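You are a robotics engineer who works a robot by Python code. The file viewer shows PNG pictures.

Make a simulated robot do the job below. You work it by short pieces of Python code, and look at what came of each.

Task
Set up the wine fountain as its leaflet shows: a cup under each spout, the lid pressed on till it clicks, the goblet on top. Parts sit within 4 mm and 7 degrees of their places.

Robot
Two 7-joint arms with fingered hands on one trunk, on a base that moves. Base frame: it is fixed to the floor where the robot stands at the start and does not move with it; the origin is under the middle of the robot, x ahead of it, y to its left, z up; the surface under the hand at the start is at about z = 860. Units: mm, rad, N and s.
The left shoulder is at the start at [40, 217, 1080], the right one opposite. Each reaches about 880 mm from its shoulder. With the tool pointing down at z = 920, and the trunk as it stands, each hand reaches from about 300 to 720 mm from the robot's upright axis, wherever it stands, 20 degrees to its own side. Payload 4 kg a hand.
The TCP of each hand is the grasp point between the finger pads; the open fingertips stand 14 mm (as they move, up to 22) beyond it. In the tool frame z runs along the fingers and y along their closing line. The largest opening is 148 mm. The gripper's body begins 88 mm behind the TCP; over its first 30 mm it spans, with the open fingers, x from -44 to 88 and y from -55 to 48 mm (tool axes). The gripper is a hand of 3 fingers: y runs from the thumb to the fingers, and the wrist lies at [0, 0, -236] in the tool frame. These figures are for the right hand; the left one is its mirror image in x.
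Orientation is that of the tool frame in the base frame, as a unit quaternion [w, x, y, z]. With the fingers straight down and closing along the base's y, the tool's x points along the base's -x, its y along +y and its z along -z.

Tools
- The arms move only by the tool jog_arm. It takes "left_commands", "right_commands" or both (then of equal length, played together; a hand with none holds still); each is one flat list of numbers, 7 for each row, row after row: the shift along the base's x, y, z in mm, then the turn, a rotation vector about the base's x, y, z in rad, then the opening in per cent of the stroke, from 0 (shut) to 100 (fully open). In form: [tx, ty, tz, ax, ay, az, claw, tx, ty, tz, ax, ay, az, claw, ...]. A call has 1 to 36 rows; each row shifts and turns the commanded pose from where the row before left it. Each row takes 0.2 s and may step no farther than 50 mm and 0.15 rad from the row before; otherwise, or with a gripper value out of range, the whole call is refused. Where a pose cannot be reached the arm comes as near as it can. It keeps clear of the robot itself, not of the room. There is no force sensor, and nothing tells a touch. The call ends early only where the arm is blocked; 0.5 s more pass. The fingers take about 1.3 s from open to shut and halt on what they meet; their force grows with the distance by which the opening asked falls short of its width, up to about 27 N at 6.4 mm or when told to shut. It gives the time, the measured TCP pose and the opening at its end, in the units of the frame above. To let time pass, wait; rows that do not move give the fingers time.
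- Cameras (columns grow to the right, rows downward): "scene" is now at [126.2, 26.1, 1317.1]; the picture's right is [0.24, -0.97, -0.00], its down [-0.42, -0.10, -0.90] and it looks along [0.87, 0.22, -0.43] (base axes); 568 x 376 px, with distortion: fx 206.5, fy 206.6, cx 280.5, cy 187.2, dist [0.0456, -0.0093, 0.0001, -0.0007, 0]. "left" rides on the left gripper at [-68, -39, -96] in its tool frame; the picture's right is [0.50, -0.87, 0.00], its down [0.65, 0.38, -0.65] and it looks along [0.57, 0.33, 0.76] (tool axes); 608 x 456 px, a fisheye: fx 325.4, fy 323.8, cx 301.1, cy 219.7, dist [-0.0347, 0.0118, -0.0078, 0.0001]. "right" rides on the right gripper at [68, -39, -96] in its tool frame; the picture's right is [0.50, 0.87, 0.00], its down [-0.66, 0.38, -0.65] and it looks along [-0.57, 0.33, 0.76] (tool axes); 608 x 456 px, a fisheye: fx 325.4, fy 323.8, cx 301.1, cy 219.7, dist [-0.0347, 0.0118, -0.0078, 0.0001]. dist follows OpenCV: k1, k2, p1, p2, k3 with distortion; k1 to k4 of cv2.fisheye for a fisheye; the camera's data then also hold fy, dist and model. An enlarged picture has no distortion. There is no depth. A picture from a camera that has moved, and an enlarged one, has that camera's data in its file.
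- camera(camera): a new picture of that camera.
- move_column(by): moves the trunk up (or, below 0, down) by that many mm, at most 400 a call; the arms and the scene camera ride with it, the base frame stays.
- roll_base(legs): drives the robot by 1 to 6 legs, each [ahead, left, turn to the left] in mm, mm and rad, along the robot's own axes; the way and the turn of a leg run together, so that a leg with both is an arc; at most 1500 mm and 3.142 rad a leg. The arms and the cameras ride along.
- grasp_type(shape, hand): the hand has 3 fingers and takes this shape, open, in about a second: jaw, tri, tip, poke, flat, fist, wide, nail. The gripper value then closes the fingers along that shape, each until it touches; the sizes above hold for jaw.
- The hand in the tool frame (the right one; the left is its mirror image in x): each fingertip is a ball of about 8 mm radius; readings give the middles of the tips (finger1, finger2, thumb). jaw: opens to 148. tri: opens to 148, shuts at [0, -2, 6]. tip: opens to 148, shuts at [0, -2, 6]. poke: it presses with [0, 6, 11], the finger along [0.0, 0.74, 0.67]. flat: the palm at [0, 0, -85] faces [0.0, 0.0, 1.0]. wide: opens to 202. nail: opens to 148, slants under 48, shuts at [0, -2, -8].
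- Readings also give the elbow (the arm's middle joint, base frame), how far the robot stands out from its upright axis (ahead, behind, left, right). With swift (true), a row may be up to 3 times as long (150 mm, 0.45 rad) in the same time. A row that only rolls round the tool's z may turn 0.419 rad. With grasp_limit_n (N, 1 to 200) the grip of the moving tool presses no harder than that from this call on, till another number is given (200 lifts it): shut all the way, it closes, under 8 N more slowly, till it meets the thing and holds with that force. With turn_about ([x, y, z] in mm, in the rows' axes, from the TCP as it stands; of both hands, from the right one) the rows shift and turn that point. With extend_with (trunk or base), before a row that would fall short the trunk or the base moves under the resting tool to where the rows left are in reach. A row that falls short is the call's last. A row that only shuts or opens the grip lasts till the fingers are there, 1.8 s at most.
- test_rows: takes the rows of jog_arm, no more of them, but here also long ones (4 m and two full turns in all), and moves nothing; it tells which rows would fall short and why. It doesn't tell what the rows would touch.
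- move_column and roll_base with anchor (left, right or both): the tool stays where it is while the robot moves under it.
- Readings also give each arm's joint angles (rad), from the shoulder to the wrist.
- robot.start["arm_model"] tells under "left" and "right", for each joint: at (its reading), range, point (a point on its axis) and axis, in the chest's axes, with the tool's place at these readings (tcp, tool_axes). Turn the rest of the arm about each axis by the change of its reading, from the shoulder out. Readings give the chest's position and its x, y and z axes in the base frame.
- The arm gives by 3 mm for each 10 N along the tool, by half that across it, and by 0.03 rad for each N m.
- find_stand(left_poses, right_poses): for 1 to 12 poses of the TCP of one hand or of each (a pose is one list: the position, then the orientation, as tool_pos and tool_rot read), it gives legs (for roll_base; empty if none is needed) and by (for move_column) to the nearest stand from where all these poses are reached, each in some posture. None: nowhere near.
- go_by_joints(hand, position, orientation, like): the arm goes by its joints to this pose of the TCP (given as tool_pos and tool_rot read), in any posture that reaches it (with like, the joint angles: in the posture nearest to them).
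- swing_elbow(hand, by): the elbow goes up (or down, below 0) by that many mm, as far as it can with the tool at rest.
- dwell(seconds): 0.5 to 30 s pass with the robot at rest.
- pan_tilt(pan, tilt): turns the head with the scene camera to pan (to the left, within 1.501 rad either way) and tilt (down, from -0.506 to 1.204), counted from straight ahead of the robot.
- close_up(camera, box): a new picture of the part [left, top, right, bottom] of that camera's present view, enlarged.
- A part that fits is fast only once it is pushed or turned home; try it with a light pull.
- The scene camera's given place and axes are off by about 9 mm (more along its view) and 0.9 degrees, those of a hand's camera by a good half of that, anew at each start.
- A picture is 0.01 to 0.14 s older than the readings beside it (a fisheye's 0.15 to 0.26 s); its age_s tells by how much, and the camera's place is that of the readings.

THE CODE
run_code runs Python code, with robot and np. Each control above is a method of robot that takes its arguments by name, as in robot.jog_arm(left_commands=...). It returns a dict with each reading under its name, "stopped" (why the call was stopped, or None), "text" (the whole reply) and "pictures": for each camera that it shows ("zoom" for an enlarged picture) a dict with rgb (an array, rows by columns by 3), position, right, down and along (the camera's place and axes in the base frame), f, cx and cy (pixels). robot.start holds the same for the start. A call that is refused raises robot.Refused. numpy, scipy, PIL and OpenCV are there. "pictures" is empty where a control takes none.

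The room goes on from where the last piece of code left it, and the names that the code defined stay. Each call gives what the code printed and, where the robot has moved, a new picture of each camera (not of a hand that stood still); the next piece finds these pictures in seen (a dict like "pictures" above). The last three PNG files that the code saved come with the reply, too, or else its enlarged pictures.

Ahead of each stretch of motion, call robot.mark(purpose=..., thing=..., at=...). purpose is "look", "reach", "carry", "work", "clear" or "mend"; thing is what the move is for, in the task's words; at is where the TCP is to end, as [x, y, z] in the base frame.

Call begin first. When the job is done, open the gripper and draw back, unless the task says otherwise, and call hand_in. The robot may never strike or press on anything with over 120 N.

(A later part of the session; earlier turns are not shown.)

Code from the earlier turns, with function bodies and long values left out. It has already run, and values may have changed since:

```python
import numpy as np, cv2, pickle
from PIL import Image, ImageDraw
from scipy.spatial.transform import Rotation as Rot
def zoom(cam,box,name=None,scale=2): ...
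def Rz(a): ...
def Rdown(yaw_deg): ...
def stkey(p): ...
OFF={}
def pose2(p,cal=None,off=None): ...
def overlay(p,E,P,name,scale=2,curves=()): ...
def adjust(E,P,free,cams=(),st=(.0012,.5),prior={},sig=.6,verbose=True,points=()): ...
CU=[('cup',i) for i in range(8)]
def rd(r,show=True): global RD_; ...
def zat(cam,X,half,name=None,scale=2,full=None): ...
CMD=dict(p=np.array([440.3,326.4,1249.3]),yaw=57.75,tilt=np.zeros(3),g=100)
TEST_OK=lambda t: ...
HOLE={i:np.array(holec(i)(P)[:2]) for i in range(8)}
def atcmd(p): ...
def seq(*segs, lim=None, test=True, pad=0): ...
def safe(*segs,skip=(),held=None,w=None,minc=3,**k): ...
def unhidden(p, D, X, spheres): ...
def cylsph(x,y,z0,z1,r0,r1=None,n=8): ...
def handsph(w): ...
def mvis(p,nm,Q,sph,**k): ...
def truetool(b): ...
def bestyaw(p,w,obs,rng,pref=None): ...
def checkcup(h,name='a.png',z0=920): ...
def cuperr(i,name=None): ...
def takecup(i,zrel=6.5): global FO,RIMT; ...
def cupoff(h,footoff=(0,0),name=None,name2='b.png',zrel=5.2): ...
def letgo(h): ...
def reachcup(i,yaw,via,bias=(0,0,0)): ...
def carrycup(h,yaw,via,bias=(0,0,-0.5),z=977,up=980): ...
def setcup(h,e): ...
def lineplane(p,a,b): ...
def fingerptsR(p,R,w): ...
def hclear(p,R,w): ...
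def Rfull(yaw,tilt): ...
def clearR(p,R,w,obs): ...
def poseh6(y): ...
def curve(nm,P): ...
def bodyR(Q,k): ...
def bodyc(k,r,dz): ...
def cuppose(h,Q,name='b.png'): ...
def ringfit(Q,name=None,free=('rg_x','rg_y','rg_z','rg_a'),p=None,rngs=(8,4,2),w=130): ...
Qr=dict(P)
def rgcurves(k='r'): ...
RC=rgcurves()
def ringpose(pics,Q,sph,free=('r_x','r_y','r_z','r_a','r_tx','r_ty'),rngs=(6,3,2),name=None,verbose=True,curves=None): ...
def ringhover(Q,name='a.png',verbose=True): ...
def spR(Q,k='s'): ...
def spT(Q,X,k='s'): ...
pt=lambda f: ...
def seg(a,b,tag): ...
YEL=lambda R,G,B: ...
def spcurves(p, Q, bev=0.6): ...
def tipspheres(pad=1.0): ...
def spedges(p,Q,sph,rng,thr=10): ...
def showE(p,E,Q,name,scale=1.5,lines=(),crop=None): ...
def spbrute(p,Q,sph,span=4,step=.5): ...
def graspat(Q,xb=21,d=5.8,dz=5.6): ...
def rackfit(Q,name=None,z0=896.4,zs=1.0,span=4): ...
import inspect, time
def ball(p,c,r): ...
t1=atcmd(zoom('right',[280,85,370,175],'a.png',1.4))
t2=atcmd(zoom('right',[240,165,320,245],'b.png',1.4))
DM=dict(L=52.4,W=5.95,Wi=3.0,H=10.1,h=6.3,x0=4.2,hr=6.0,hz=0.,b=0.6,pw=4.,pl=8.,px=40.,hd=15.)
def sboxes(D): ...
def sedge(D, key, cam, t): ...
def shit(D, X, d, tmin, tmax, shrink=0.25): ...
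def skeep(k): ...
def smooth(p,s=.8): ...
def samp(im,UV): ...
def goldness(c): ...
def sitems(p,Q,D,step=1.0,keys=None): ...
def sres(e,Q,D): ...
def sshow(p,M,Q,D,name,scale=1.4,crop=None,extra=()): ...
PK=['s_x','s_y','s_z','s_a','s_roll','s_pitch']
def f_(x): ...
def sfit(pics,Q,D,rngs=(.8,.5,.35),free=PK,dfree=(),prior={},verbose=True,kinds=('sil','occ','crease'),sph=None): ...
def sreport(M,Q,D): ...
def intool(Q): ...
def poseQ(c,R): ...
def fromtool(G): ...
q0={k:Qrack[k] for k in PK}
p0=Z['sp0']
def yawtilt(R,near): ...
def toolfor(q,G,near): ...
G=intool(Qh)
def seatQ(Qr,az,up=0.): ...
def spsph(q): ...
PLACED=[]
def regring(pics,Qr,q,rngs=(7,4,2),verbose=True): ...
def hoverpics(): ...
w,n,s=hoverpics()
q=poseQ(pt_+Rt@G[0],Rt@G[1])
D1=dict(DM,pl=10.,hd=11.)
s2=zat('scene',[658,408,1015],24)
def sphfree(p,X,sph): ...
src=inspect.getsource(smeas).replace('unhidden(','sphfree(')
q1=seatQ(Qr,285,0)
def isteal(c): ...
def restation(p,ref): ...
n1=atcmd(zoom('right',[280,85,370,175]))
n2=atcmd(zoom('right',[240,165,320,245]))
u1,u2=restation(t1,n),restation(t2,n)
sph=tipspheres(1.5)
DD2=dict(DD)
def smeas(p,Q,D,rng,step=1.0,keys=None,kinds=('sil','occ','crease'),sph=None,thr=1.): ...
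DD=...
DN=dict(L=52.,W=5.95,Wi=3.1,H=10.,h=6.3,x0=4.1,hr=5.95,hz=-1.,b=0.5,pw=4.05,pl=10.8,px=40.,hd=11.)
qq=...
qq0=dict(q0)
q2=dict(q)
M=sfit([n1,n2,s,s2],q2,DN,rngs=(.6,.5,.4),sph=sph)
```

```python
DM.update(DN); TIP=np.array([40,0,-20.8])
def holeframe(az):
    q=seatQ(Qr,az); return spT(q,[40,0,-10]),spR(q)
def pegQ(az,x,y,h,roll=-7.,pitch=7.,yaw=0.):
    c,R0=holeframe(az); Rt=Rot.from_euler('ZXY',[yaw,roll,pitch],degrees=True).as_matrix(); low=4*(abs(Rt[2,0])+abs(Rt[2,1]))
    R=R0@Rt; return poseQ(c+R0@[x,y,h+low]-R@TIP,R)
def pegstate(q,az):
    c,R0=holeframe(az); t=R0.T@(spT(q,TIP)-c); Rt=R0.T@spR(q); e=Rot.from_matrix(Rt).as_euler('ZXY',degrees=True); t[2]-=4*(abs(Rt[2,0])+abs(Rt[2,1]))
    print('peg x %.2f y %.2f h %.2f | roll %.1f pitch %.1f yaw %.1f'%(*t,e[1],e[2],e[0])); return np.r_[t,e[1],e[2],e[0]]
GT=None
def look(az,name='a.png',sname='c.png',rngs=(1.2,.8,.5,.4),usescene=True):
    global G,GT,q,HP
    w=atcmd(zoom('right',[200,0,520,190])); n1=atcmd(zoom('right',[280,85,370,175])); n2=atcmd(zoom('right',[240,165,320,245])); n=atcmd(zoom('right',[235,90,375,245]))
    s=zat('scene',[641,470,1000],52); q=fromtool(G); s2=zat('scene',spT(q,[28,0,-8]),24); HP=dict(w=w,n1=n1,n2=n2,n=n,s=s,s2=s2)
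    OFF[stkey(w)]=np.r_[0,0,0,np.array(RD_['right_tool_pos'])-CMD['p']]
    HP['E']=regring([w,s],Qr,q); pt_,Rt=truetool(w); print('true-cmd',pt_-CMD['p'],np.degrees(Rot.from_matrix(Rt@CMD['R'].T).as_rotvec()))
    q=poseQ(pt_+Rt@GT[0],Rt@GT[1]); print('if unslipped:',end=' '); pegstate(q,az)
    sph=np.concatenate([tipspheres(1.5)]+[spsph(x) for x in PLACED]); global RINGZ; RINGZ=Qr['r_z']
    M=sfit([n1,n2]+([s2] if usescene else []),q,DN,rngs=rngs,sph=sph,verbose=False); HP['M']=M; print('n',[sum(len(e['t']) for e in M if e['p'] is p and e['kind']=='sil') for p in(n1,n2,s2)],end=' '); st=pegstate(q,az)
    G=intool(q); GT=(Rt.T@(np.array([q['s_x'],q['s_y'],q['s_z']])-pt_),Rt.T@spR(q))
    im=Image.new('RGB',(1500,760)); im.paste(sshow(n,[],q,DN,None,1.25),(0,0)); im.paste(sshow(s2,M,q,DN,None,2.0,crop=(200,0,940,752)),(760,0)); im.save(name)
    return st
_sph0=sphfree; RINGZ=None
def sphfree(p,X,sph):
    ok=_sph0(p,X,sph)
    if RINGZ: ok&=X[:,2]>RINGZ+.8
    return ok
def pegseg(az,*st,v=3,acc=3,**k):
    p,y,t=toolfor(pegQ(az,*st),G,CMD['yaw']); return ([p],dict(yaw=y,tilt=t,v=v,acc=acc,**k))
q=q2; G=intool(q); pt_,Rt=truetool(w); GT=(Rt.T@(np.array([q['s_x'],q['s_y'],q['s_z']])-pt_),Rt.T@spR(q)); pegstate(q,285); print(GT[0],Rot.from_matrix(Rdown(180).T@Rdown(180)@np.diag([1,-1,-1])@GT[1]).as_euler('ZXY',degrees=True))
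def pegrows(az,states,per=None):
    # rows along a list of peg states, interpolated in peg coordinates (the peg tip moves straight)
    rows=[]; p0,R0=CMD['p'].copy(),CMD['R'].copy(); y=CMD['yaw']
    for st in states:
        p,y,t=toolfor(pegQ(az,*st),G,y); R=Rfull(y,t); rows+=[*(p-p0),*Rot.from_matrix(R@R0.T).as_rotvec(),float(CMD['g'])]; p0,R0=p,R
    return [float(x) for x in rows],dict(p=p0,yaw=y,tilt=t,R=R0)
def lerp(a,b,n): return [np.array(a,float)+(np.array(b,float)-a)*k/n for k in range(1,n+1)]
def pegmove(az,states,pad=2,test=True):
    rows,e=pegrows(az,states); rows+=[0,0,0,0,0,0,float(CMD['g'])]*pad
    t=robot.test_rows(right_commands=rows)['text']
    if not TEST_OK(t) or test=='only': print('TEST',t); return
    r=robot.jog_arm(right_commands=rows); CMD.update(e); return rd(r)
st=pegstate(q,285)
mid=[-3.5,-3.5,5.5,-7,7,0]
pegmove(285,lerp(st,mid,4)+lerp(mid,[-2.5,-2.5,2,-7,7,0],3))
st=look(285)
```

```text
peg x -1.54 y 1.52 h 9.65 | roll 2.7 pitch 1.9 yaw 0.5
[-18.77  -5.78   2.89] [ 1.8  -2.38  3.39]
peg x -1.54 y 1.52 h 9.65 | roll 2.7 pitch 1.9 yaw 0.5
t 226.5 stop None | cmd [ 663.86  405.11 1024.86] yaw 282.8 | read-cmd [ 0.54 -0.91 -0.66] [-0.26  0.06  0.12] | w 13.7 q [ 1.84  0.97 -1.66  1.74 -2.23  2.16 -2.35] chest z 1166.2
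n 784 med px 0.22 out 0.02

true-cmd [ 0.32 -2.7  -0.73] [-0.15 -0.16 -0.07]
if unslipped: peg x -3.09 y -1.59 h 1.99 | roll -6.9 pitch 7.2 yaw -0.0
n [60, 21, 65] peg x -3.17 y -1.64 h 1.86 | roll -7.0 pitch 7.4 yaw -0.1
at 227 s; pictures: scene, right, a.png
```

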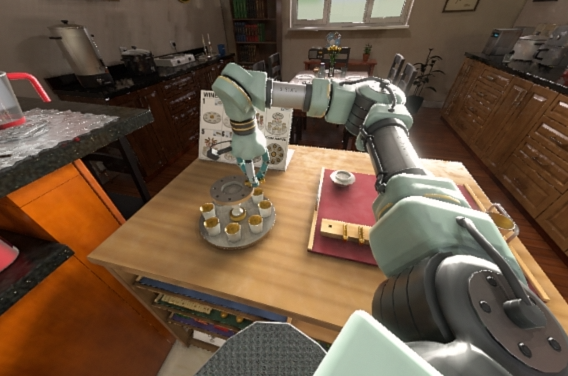

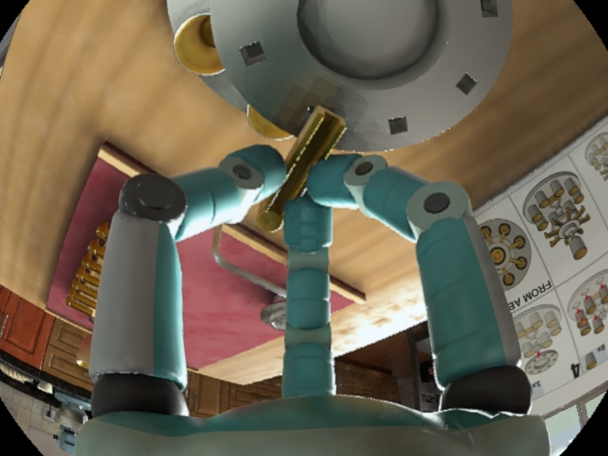

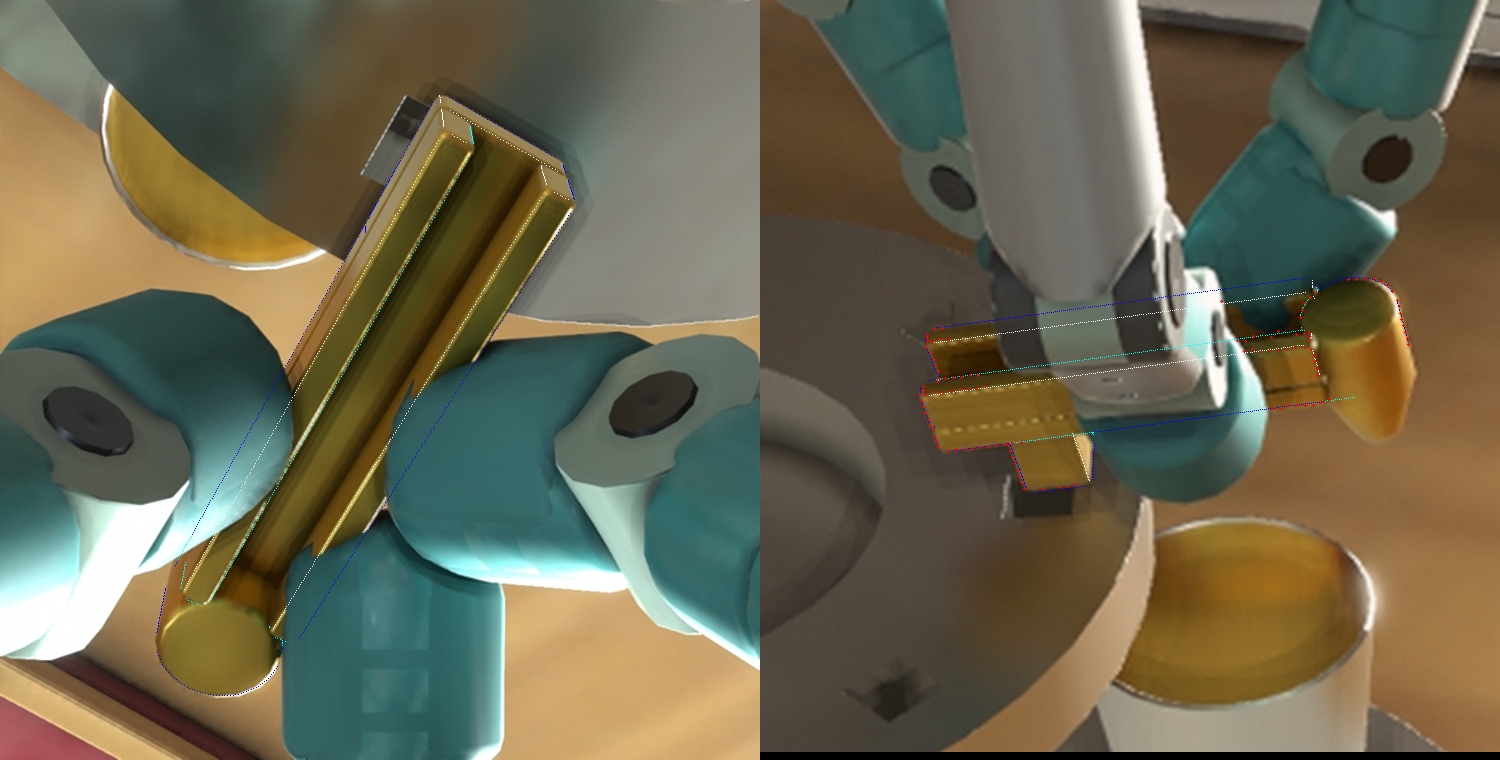

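```python
m1=[-1.3,-.9,-.9,-7,7,0]; m2=[.7,.6,-2.6,-7,7,0]
pegmove(285,lerp(st,m1,2)+lerp(m1,m2,3))
st=look(285); print(RD_['right_fingertips'])
```

```text
t 228.2 stop None | cmd [ 660.77  408.11 1020.28] yaw 282.9 | read-cmd [ 1.23 -1.71 -1.08] [-0.16  0.02  0.1 ] | w 14.6 q [ 1.83  0.97 -1.65  1.74 -2.23  2.14 -2.33] chest z 1166.2
n 738 med px 0.22 out 0.01

true-cmd [ 0.42 -3.26 -0.39] [-0.08 -0.14 -0.16]
if unslipped: peg x 0.16 y 0.62 h -2.21 | roll -7.0 pitch 6.9 yaw -0.1
n [49, 20, 52] peg x 0.64 y 0.49 h -1.36 | roll -7.6 pitch 5.3 yaw -0.2
[[8.6, 4.3, 4.3], [-6.4, 5.4, 4.7], [0.2, -18.6, 6.1]]
at 228 s; pictures: scene, right, a.png
```

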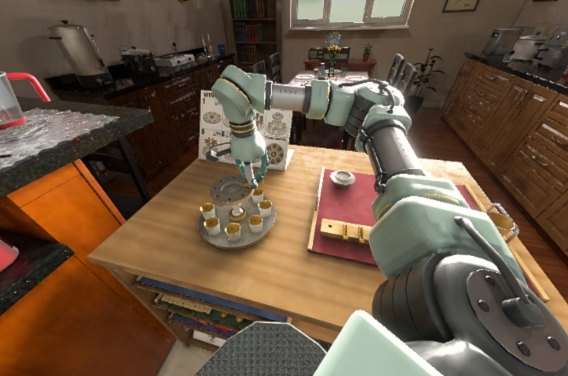

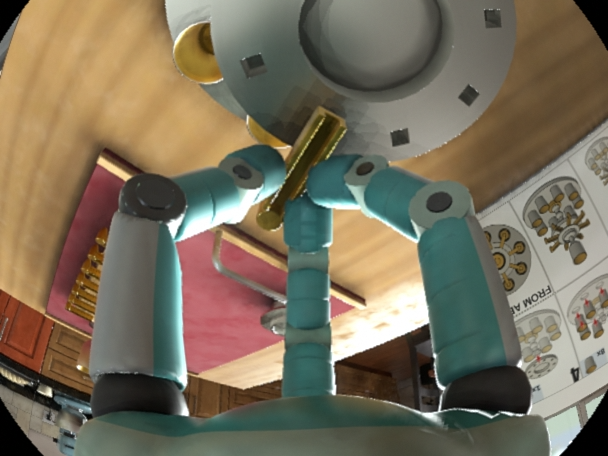

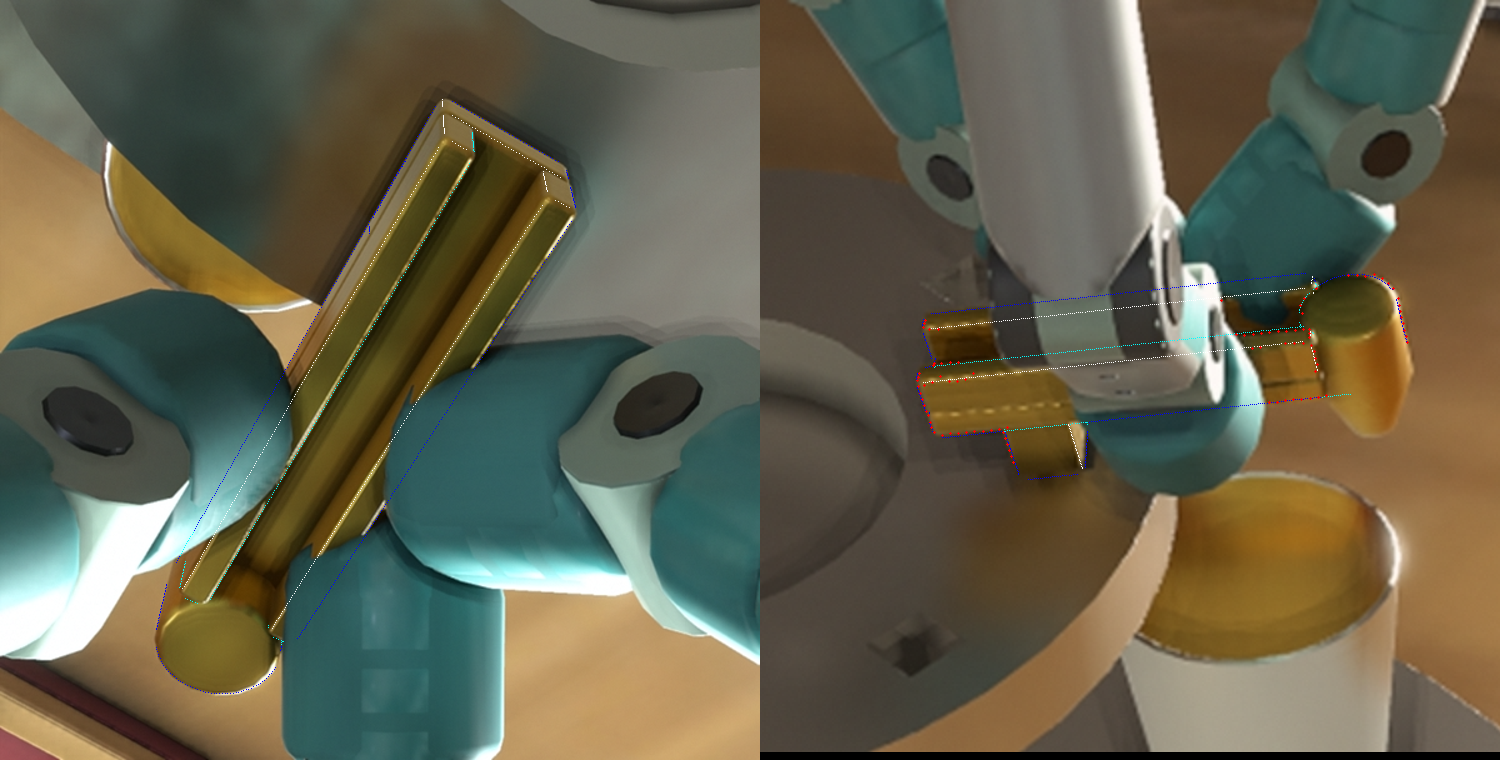

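```python
m1=[.15,.1,-2.6,-3.5,2.5,0]; m2=[0,0,-4,-.5,.3,0]; m3=[0,0,-6.5,0,0,0]
pegmove(285,lerp(st,m1,2)+lerp(m1,m2,2)+lerp(m2,m3,2))
st=look(285); print(RD_['right_fingertips'])
```

```text
t 229.9 stop None | cmd [ 665.47  406.24 1011.96] yaw 283.5 | read-cmd [ 1.13 -0.64 -1.56] [-0.19 -0.2   0.13] | w 14.3 q [ 1.76  1.02 -1.58  1.66 -2.1   2.07 -2.41] chest z 1166.2
n 745 med px 0.23 out 0.03

true-cmd [ 0.62 -3.05 -2.33] [ 0.47 -0.18 -0.43]
if unslipped: peg x 0.37 y -0.47 h -8.06 | roll -0.2 pitch -0.5 yaw -0.3
n [50, 21, 58] peg x -0.02 y -0.14 h -8.47 | roll 0.5 pitch 0.7 yaw -0.1
[[8.6, 4.3, 4.3], [-6.4, 5.4, 4.7], [0.2, -18.6, 6.1]]
at 230 s; pictures: scene, right, a.png
```

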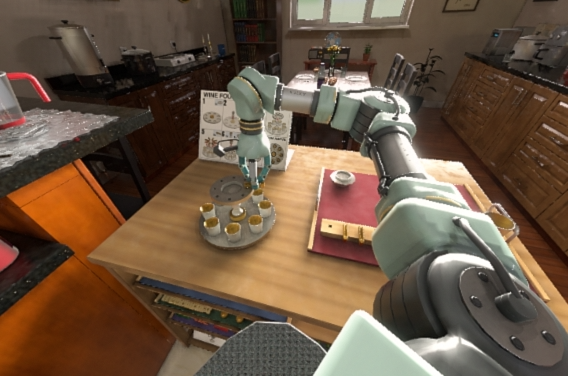

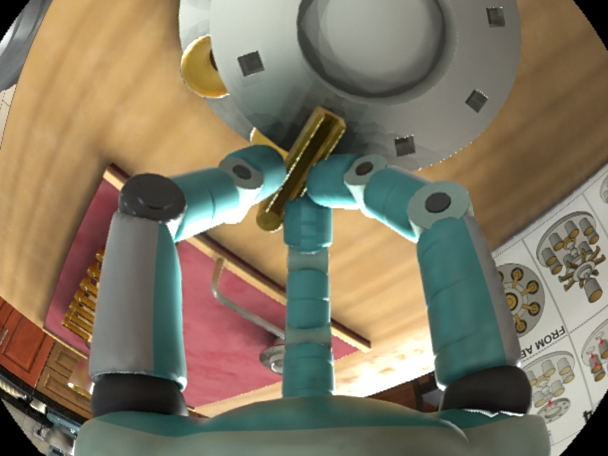

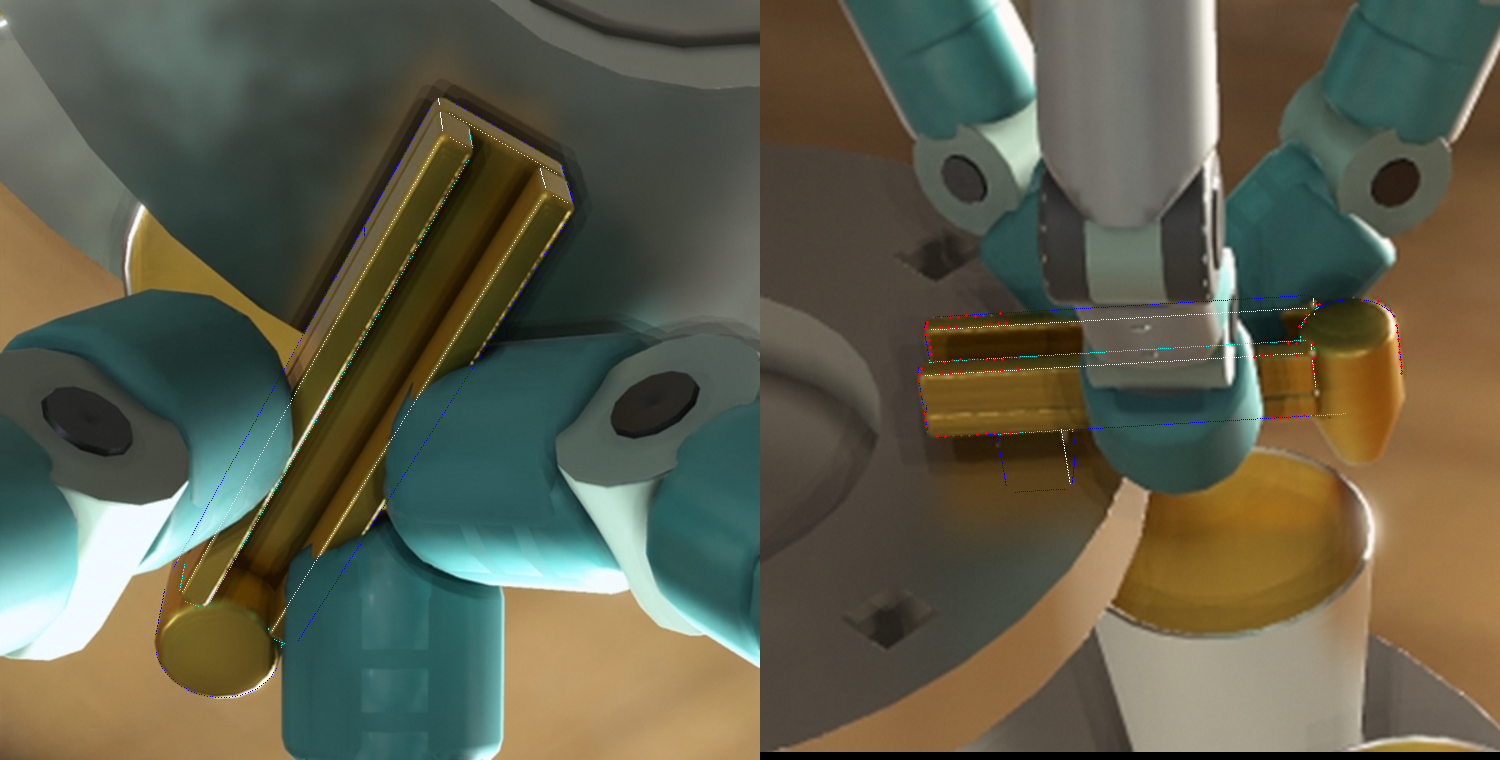

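```python
print(OFF[stkey(HP['s'])],HP['s']['position'])
pegmove(285,lerp(st,[0,0,-11.3,0,0,0],2))
st=look(285); print(RD_['right_fingertips']); print(OFF[stkey(HP['s'])],HP['s']['position'])
```

```text
[ 0.01  0.   -0.01  1.03  0.85 -0.5 ] [ 211.4  220.3 1379.5]
t 230.7 stop None | cmd [ 665.21  405.87 1008.89] yaw 283.5 | read-cmd [ 1.29 -0.47 -2.49] [-0.08 -0.06  0.11] | w 14.3 q [ 1.75  1.03 -1.57  1.67 -2.1   2.05 -2.4 ] chest z 1166.2
n 732 med px 0.2 out 0.02

true-cmd [ 0.5  -2.85 -1.47] [-0.01 -0.08 -0.47]
if unslipped: peg x 0.01 y 0.16 h -10.59 | roll 0.2 pitch 0.4 yaw -0.0
n [15, 21, 43] peg x -0.16 y -0.02 h -10.94 | roll -0.1 pitch 0.8 yaw -0.1
[[8.6, 4.3, 4.3], [-6.4, 5.4, 4.7], [0.2, -18.6, 6.1]]
[ 0.01  0.   -0.01  0.17  1.51 -0.63] [ 211.4  220.2 1379.6]
at 231 s; pictures: scene, a.png
```

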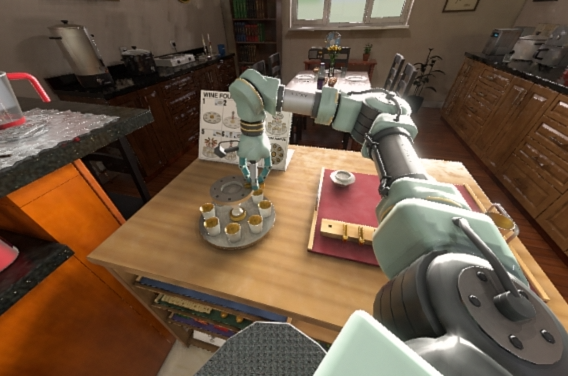

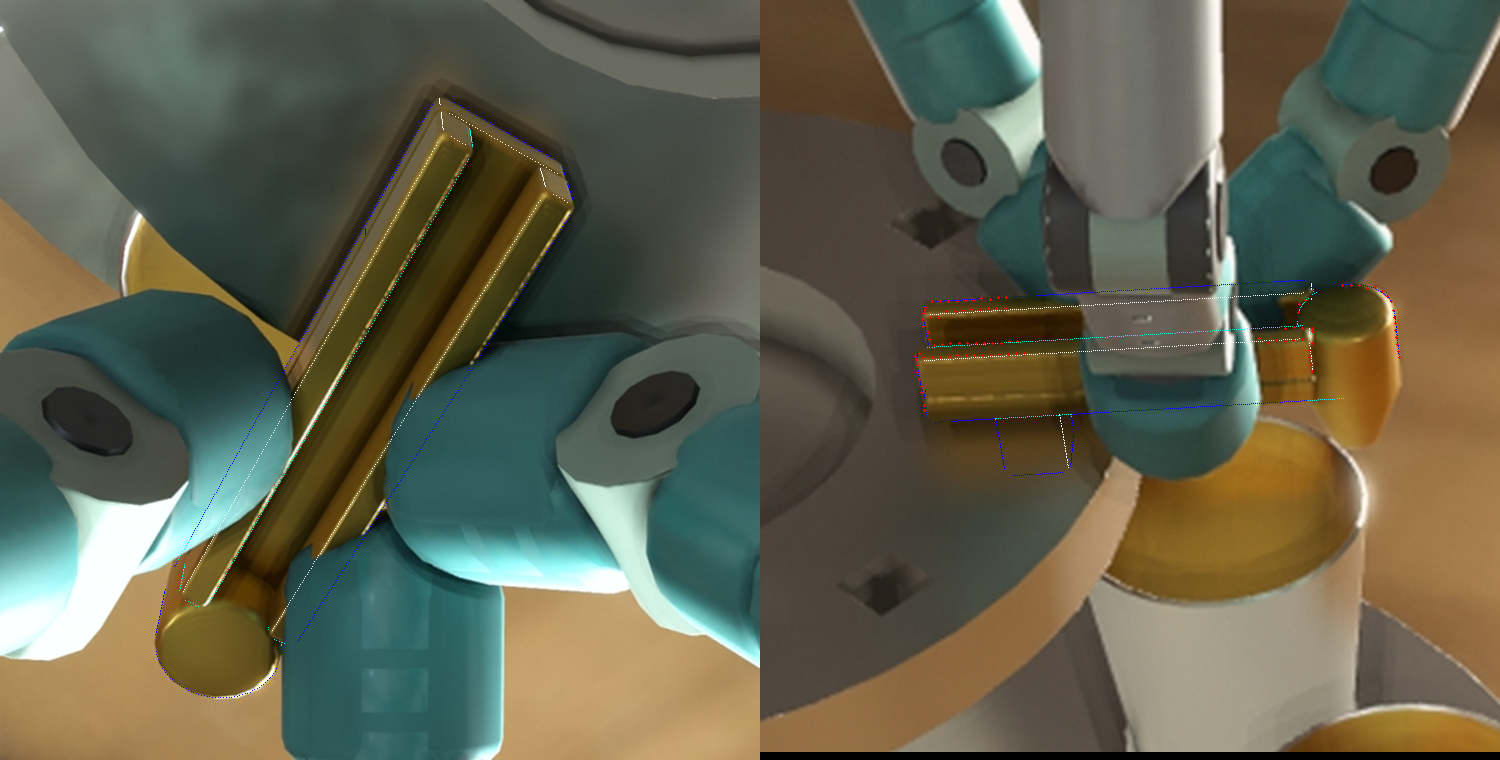

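```python
def longrows(poses,start=None,g=None):
    rows=[]; p0,R0,y0=CMD['p'].copy(),CMD['R'].copy(),CMD['yaw']; t0=CMD['tilt']
    for p,y,t in poses:
        n=max(1,int(np.ceil(abs(y-y0)/60))); pa=p0.copy(); ta=np.array(t0,float); ya=y0
        for k in range(1,n+1):
            pk=pa+(p-pa)*k/n; R=Rfull(ya+(y-ya)*k/n,ta+(np.array(t)-ta)*k/n); rows+=[*(pk-p0),*Rot.from_matrix(R@R0.T).as_rotvec(),0.]; p0,R0=pk,R
        y0=y; t0=t
    return [float(x) for x in rows]
print(robot.start['arm_model']['right'].keys() if hasattr(robot.start['arm_model']['right'],'keys') else type(robot.start['arm_model']['right']))
try: print([j['range'] for j in robot.start['arm_model']['right']['joints']])
except Exception as e: print(robot.start['arm_model']['right'])
for az,near in ((330,330),(330,-30),(15,15)):
    P_=[(CMD['p']+[0,0,40],CMD['yaw'],CMD['tilt']),(np.array([625,128,1000.]),178,np.zeros(3)),(np.array([625,128,904.]),178,np.zeros(3)),(np.array([625,128,960.]),178,np.zeros(3))]
    p,y,t=toolfor(pegQ(az,-3,-3,4),G,near); P_+=[(p+[0,0,15],y,t),(p,y,t)]; P_+=[toolfor(pegQ(az,0,0,-11,0,0),G,near)]
    print(az,near,round(y),robot.test_rows(right_commands=longrows(P_))['text'])
Image.new('RGB',(4,4)).save('t.png')
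```

```text
dict_keys(['at', 'range', 'point', 'axis', 'slides', 'tcp', 'tool_axes'])
{'at': [2.22774, 0.48049, -1.52367, 1.53781, -1.93243, 2.4665, 1.79053], 'range': [[-1.15192, 2.96706], [-0.40143, 2.56563], [-2.56563, 2.56563], [0.03491, 2.51327], [-2.86234, 2.86234], [-2.86234, 2.86234], [-3.00197, 3.00197]], 'point': [[35.4, -147.4, 0.8], [35.4, -217.5, 0.8], [112.1, -268.2, 60.4], [301.1, -359.9, 209.2], [353.6, -297.4, 255.4], [421.3, -133.1, 319.5], [421.7, -133.0, 264.5]], 'axis': [[0.0, -1.0, -0.0009], [0.6141, 0.0007, -0.7892], [0.6998, -0.4627, 0.5441], [-0.6306, -0.0425, 0.7749], [0.3584, 0.8697, 0.3393], [-0.1851, 0.8463, -0.4996], [0.0064, 0.0021, -1.0]], 'slides': [False, False, False, False, False, False, False], 'tcp': [422.8, -132.6, 83.8], 'tool_axes': [[-1.0, 0.0006, -0.0064], [0.0006, 1.0, 0.0021], [0.0064, 0.0021, -1.0]]}
330 330 328 right hand would fall short: row 8, 9, 10 (row 8: joint 7 at its end (1 is at the shoulder); short by 10.0 mm and 0.087 rad; another posture of the arm reaches the last pose; with extend_with the robot looks for a place from which the rows are in reach)
right fingertips at the last pose, as now bent (base frame): [[700.0, 448.0, 1003.0], [712.0, 442.0, 1001.0], [695.0, 425.0, 1002.0]]
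330 -30 -32 every row is in reach
right fingertips at the last pose, as now bent (base frame): [[700.0, 449.0, 1003.0], [712.0, 442.0, 1001.0], [695.0, 426.0, 1002.0]]
15 15 13 every row is in reach
right fingertips at the last pose, as now bent (base frame): [[698.0, 495.0, 1003.0], [711.0, 500.0, 1001.0], [711.0, 476.0, 1002.0]]
at 231 s; pictures: scene
```

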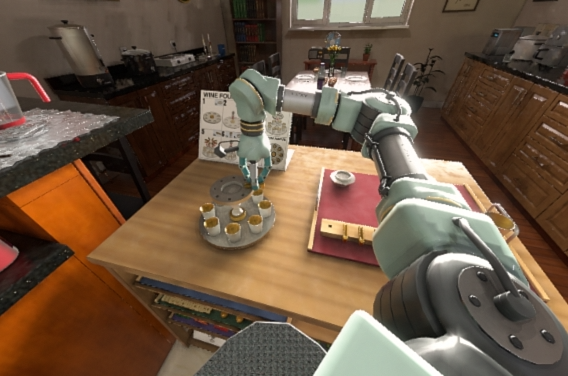

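```python
DN.update(L=52.1,px=40.1); DM.update(DN)
qq0=dict(q0,s_roll=0.,s_pitch=0.); RINGZ=None; sfit([p0],qq0,DN,rngs=(.8,.5,.35),free=PK[:4])
def rackQ(i): return dict(s_x=605.8-1.2*i,s_y=176.0-42.95*i,s_z=897.4,s_a=np.radians(-1.7),s_roll=0.,s_pitch=0.)
def pickpose(qs,xb=22,d=4.8,dz=5.0): return np.array([qs['s_x'],qs['s_y'],qs['s_z']+dz])+Rz(qs['s_a'])@[xb,-d,0]
def racklook(qs,name='a.png',rngs=(3,1.5,.8,.5)):
    global RINGZ; RINGZ=None
    n=atcmd(zoom('right',[225,75,395,245])); OFF.pop(stkey(n),None); sph=tipspheres(1.5); qs=dict(qs)
    sfit([n],qs,DN,rngs=rngs[:2],free=('s_x','s_y'),kinds=('sil',),sph=sph,verbose=False)
    M=sfit([n],qs,DN,rngs=rngs[1:],free=PK[:4],sph=sph); print('head in tool',intool(qs)[0]); sshow(n,M,qs,DN,name,1.3); return qs
def release_rows(): return [0,0,.6,0,0,0,22.]+[0,0,0,0,0,0,24.]
def letgo_spout(az):
    robot.mark(purpose='clear',thing='spout',at=(CMD['p']+[0,0,25]).tolist())
    return [([CMD['p']+[0,0,.6]],dict(g=22,v=20)),('wait',1)]
PLACED.append(seatQ(Qr,285))
p1=pickpose(rackQ(1))+[-1.3,1,6]; print(p1)
a0=CMD['p'].copy()
robot.mark(purpose='clear',thing='spout',at=(a0+[0,0,22]).tolist())
seq(('g',22),([a0+[0,0,22]],dict(g=26,v=12,acc=6)))
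s=zat('scene',[655,420,1000],34,'c.png',1.6); a=zoom('right',[170,0,430,260],'a.png',1.3)
```

```text
n 302 s_x 604.85(0.04) s_y 177.34(0.04) s_z 897.29(0.14) s_a -1.71(0.03)
[625.15 128.6  908.4 ]
t 233.0 stop None | cmd [ 665.21  405.87 1030.89] yaw 283.5 | read-cmd [ 0.69 -0.57 -1.79] [-0.08 -0.06  0.11] | w 38.7 q [ 1.8   1.02 -1.58  1.66 -2.1   2.1  -2.43] chest z 1166.2
at 233 s; pictures: scene, right, c.png, a.png
```

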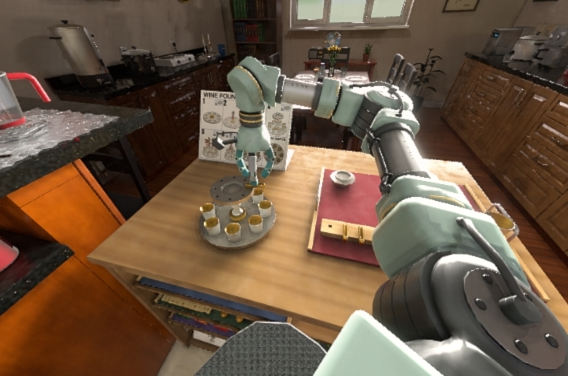

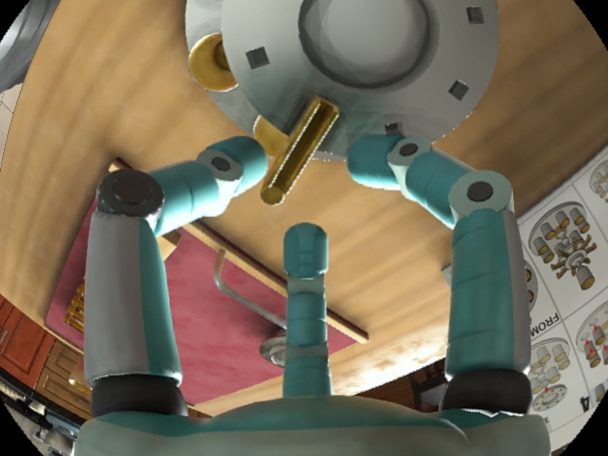

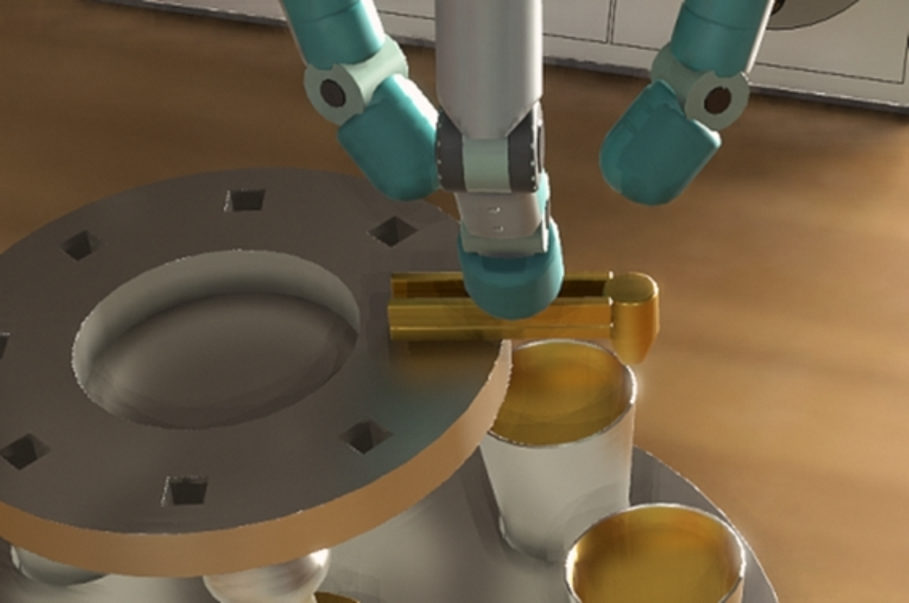

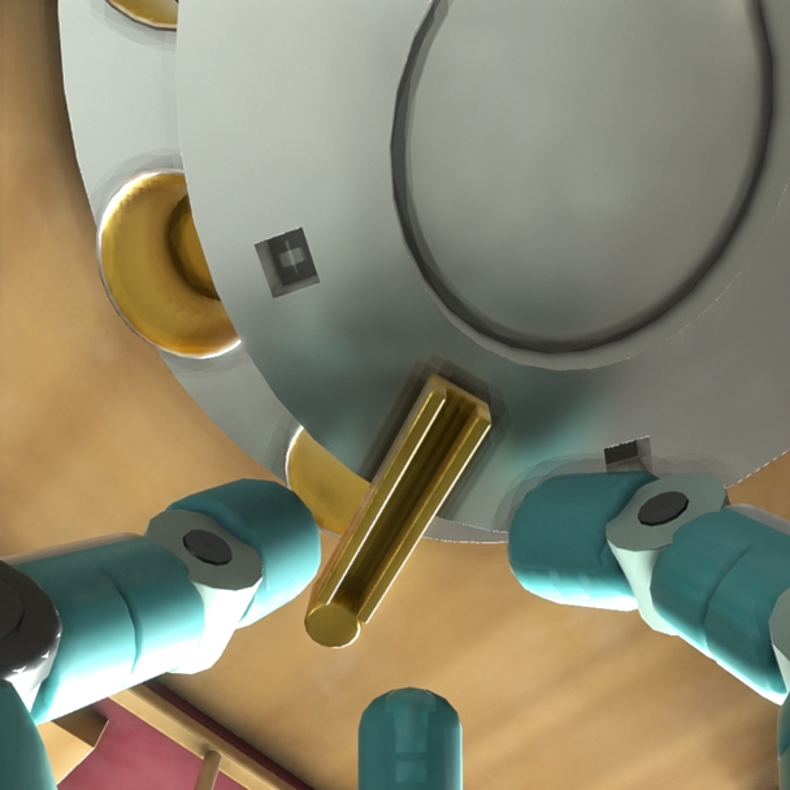

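```python
def seatcheck(az,name='a.png'):
    global RINGZ; RINGZ=Qr['r_z']
    w=atcmd(zoom('right',[200,0,520,190])); qs=seatQ(Qr,az); OFF[stkey(w)]=np.r_[0,0,0,np.array(RD_['right_tool_pos'])-CMD['p']]
    n=atcmd(zoom('right',[235,80,375,220])); s=zat('scene',[641,470,1000],52); s2=zat('scene',spT(qs,[28,0,-8]),24)
    regring([w,s],Qr,qs); M=sfit([n,s2],qs,DN,rngs=(2,1.2,.8,.5),sph=tipspheres(1.5),verbose=False); pegstate(qs,az)
    im=Image.new('RGB',(1500,760)); im.paste(sshow(n,[],qs,DN,None,1.25),(0,0)); im.paste(sshow(s2,M,qs,DN,None,2.0,crop=(200,0,940,752)),(760,0)); im.save(name); return qs
def ringcheck(name=None):
    s=zat('scene',[641,470,945],52); Q_=dict(Qr); hs=np.concatenate([tipspheres(2.)]+[spsph(x) for x in PLACED]); c=[641.3,470.2]
    ringsph=np.array([[c[0]+rr*np.cos(a),c[1]+rr*np.sin(a),Q_['r_z']-6,9] for rr in (10,22,34,46,57) for a in np.linspace(0,2*np.pi,41)[:-1]])
    cups=np.concatenate([cylsph(*HOLE[j],880,908,18,21) for j in range(8)]); col=cylsph(641.3,470.2,897,970,17); keep=OFF.get(stkey(s))
    for rg in (7,4,2):
        E=[(s,nm,mvis(s,nm,Q_,np.concatenate([hs,ringsph,col]),rng=rg,n=48,thr=4)) for nm in CU]+[(s,('plrim',),mvis(s,('plrim',),Q_,np.concatenate([hs,ringsph,cups,col]),rng=rg,n=200,thr=4))]
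        E+=[(s,nm,mvis(s,nm,Q_,hs,rng=min(rg,4) if nm[2]=='h' else rg,n=12 if nm[2]=='h' else 120,thr=4)) for nm in RC]; E=[e for e in E if len(e[2])]
        adjust(E,Q_,['r_x','r_y','r_z','r_a','r_tx','r_ty'],st=(.002,2.),verbose=False,prior={'r_z':(993.7,.3)})
    print('ring',np.array([Q_['r_x'],Q_['r_y'],Q_['r_z']]),np.degrees([Q_['r_a'],Q_['r_tx'],Q_['r_ty']]))
    if name: overlay(s,E,Q_,name,1.8)
    return Q_
qs=seatcheck(285); ringcheck('b.png')
robot.mark(purpose='reach',thing='spout',at=(p1-[0,0,6]).tolist())
segs=[([CMD['p']+[-5,-70,0],p1+[0,25,60],p1+[0,0,25],p1+[0,0,8]],dict(yaw=178.3,tilt=np.zeros(3),v=36,acc=10,ywin=(0,.85))),([p1],dict(v=4,acc=4))]
safe(*segs,skip=(),pad=3)
q=racklook(rackQ(1),'c.png')
```

```text
n 750 med px 0.2 out 0.02

peg x 0.09 y 0.23 h -10.62 | roll 0.4 pitch -2.5 yaw 0.0
ring [640.84 470.41 993.97] [195.46  -0.12  -0.15]
clear fingers 21.4 [ 665.17  405.25 1030.89] | held 99.0 None
t 239.2 stop None | cmd [625.15 128.6  908.4 ] yaw 178.3 | read-cmd [ 0.25 -0.8  -1.5 ] [ 0.23  0.11 -0.02] | w 38.7 q [ 1.54  1.83 -1.64  2.34 -2.2   1.81 -0.58] chest z 1165.8
n 335 s_x 604.32(0.03) s_y 134.43(0.02) s_z 900.21(0.06) s_a -1.57(0.03)
head in tool [-21.    -5.21   8.19]
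at 239 s; pictures: scene, right, a.png, b.png, c.png
```

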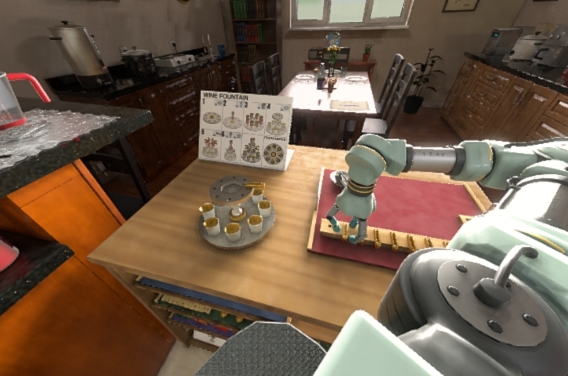

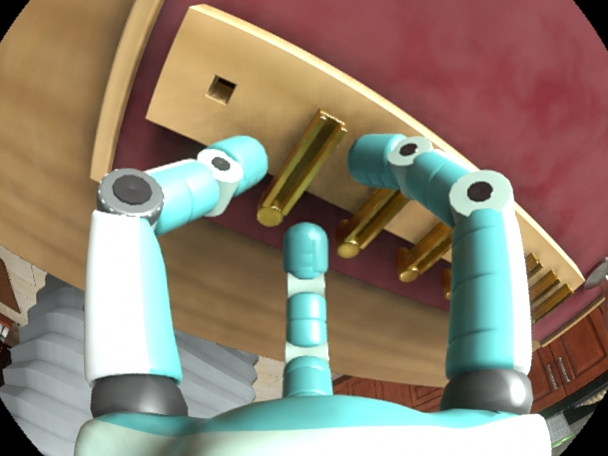

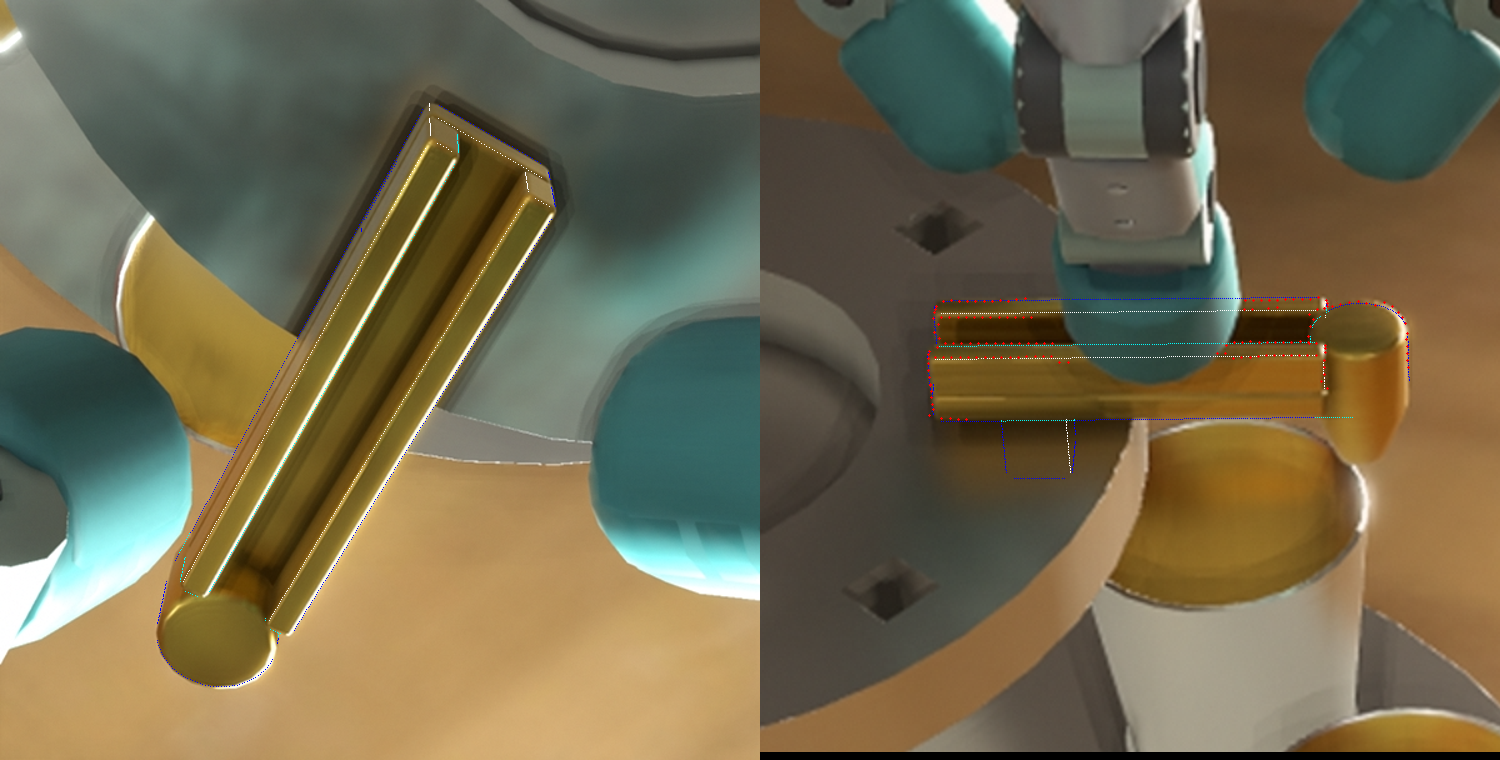

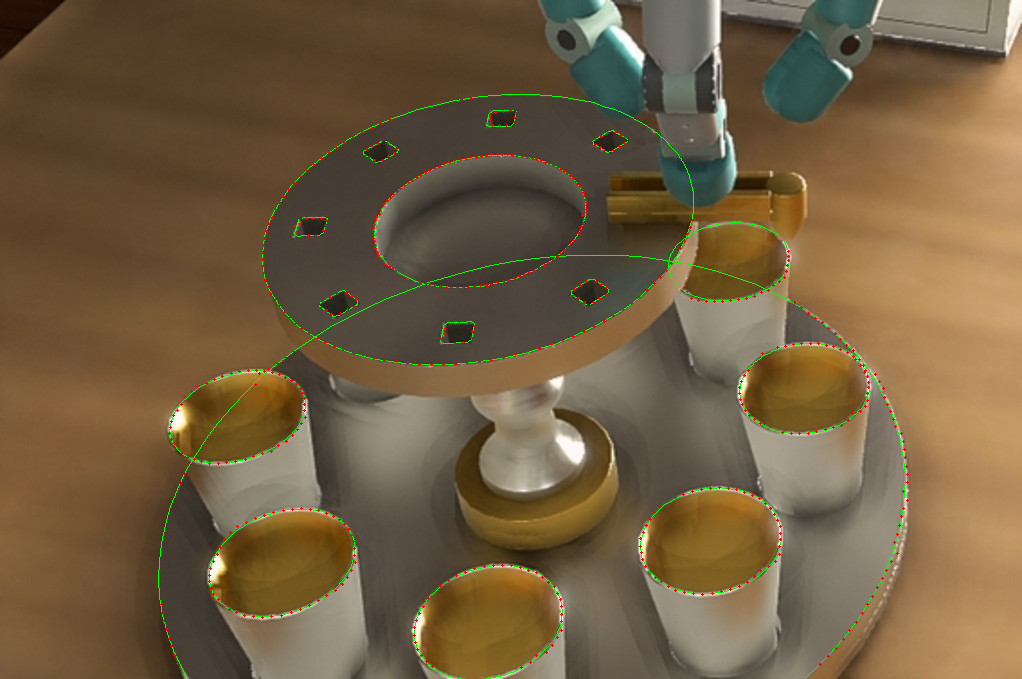

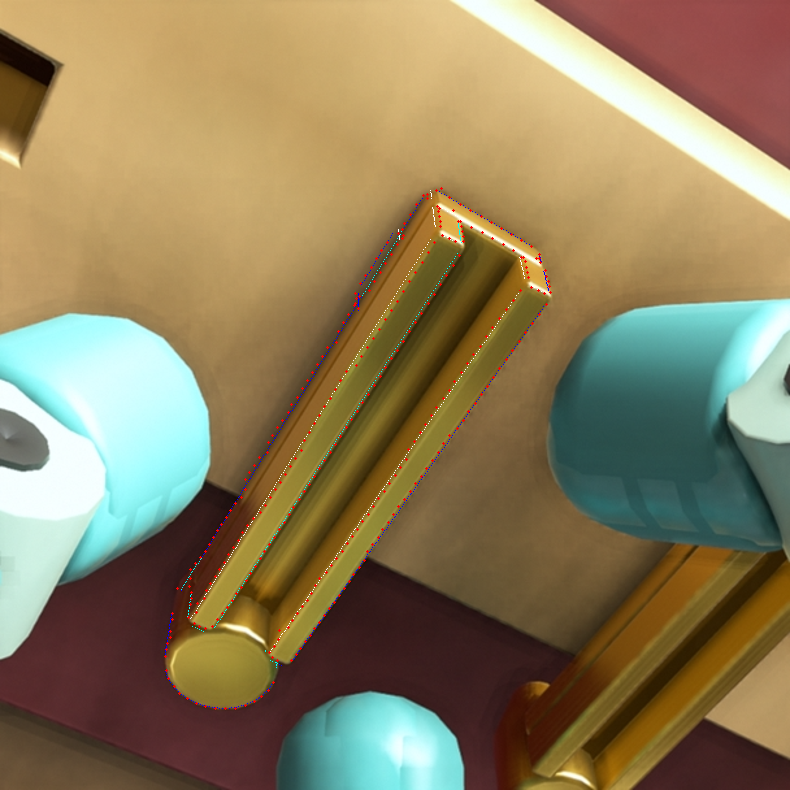

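```python
tgt=pickpose(q,xb=21.5,d=4.9,dz=4.9); print(tgt-CMD['p'])
seq(([tgt],dict(v=3,acc=3,g=22)),pad=3)
q=racklook(q,'c.png',rngs=(2,1.2,.8,.5)); print(RD_['right_fingertips'])
```

```text
[ 0.53  0.34 -3.29]
t 240.3 stop None | cmd [625.67 128.94 905.11] yaw 178.3 | read-cmd [ 1.03 -0.54 -1.11] [ 0.23  0.23 -0.02] | w 32.0 q [ 1.54  1.82 -1.65  2.33 -2.2   1.79 -0.58] chest z 1165.8
n 335 s_x 603.99(0.03) s_y 134.07(0.02) s_z 900.24(0.07) s_a -1.80(0.03)
head in tool [-21.82  -4.49   4.87]
[[20.9, 12.4, 5.7], [-21.1, 11.7, 6.4], [-0.2, -23.9, 5.9]]
at 240 s; pictures: scene, right, c.png
```

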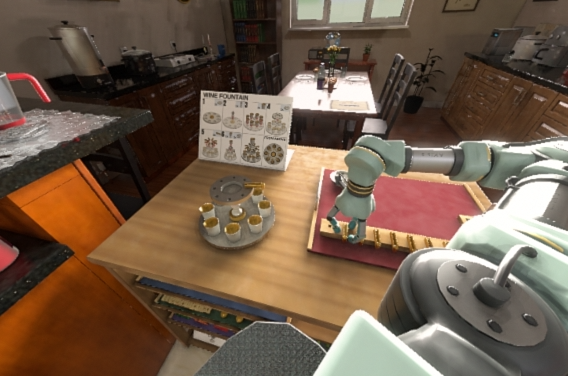

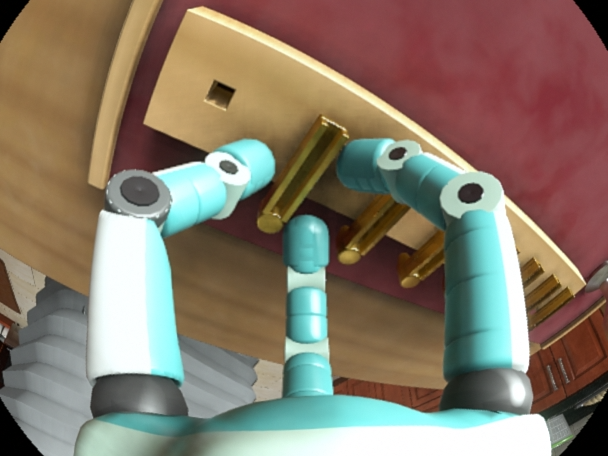

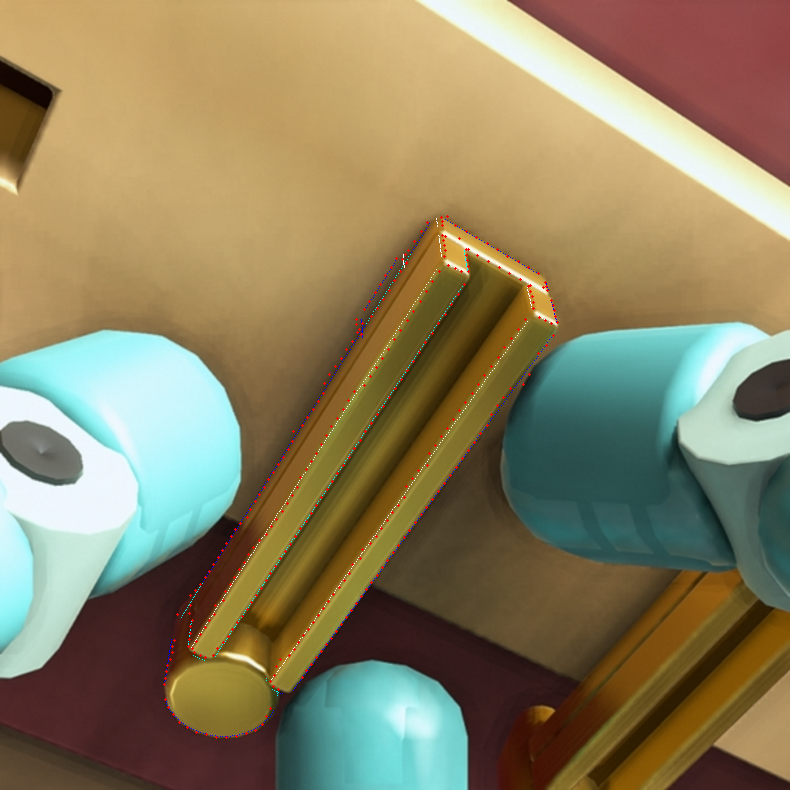

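```python
def takespout(dest):
    seq(('g',0),('wait',1),lim=10); T=np.array(RD_['right_fingertips']); print(T.tolist())
    if not(-20.3<T[2,1]<-16 and T[:2,1].max()<7.5): print('CHECK GRIP'); return False
    return True
ok=takespout(None)
n=atcmd(zoom('right',[225,75,395,245],'c.png',1.3))
```

```text
t 241.8 stop None | cmd [625.67 128.94 905.11] yaw 178.3 | read-cmd [ 0.93 -0.34 -1.01] [ 0.23  0.11 -0.02] | w 13.5 q [ 1.54  1.82 -1.65  2.33 -2.2   1.79 -0.58] chest z 1165.8
[[9.1, 6.9, 3.2], [-7.4, 6.8, 4.8], [0.8, -16.0, 6.1]]
CHECK GRIP
at 242 s; pictures: scene, right, c.png
```

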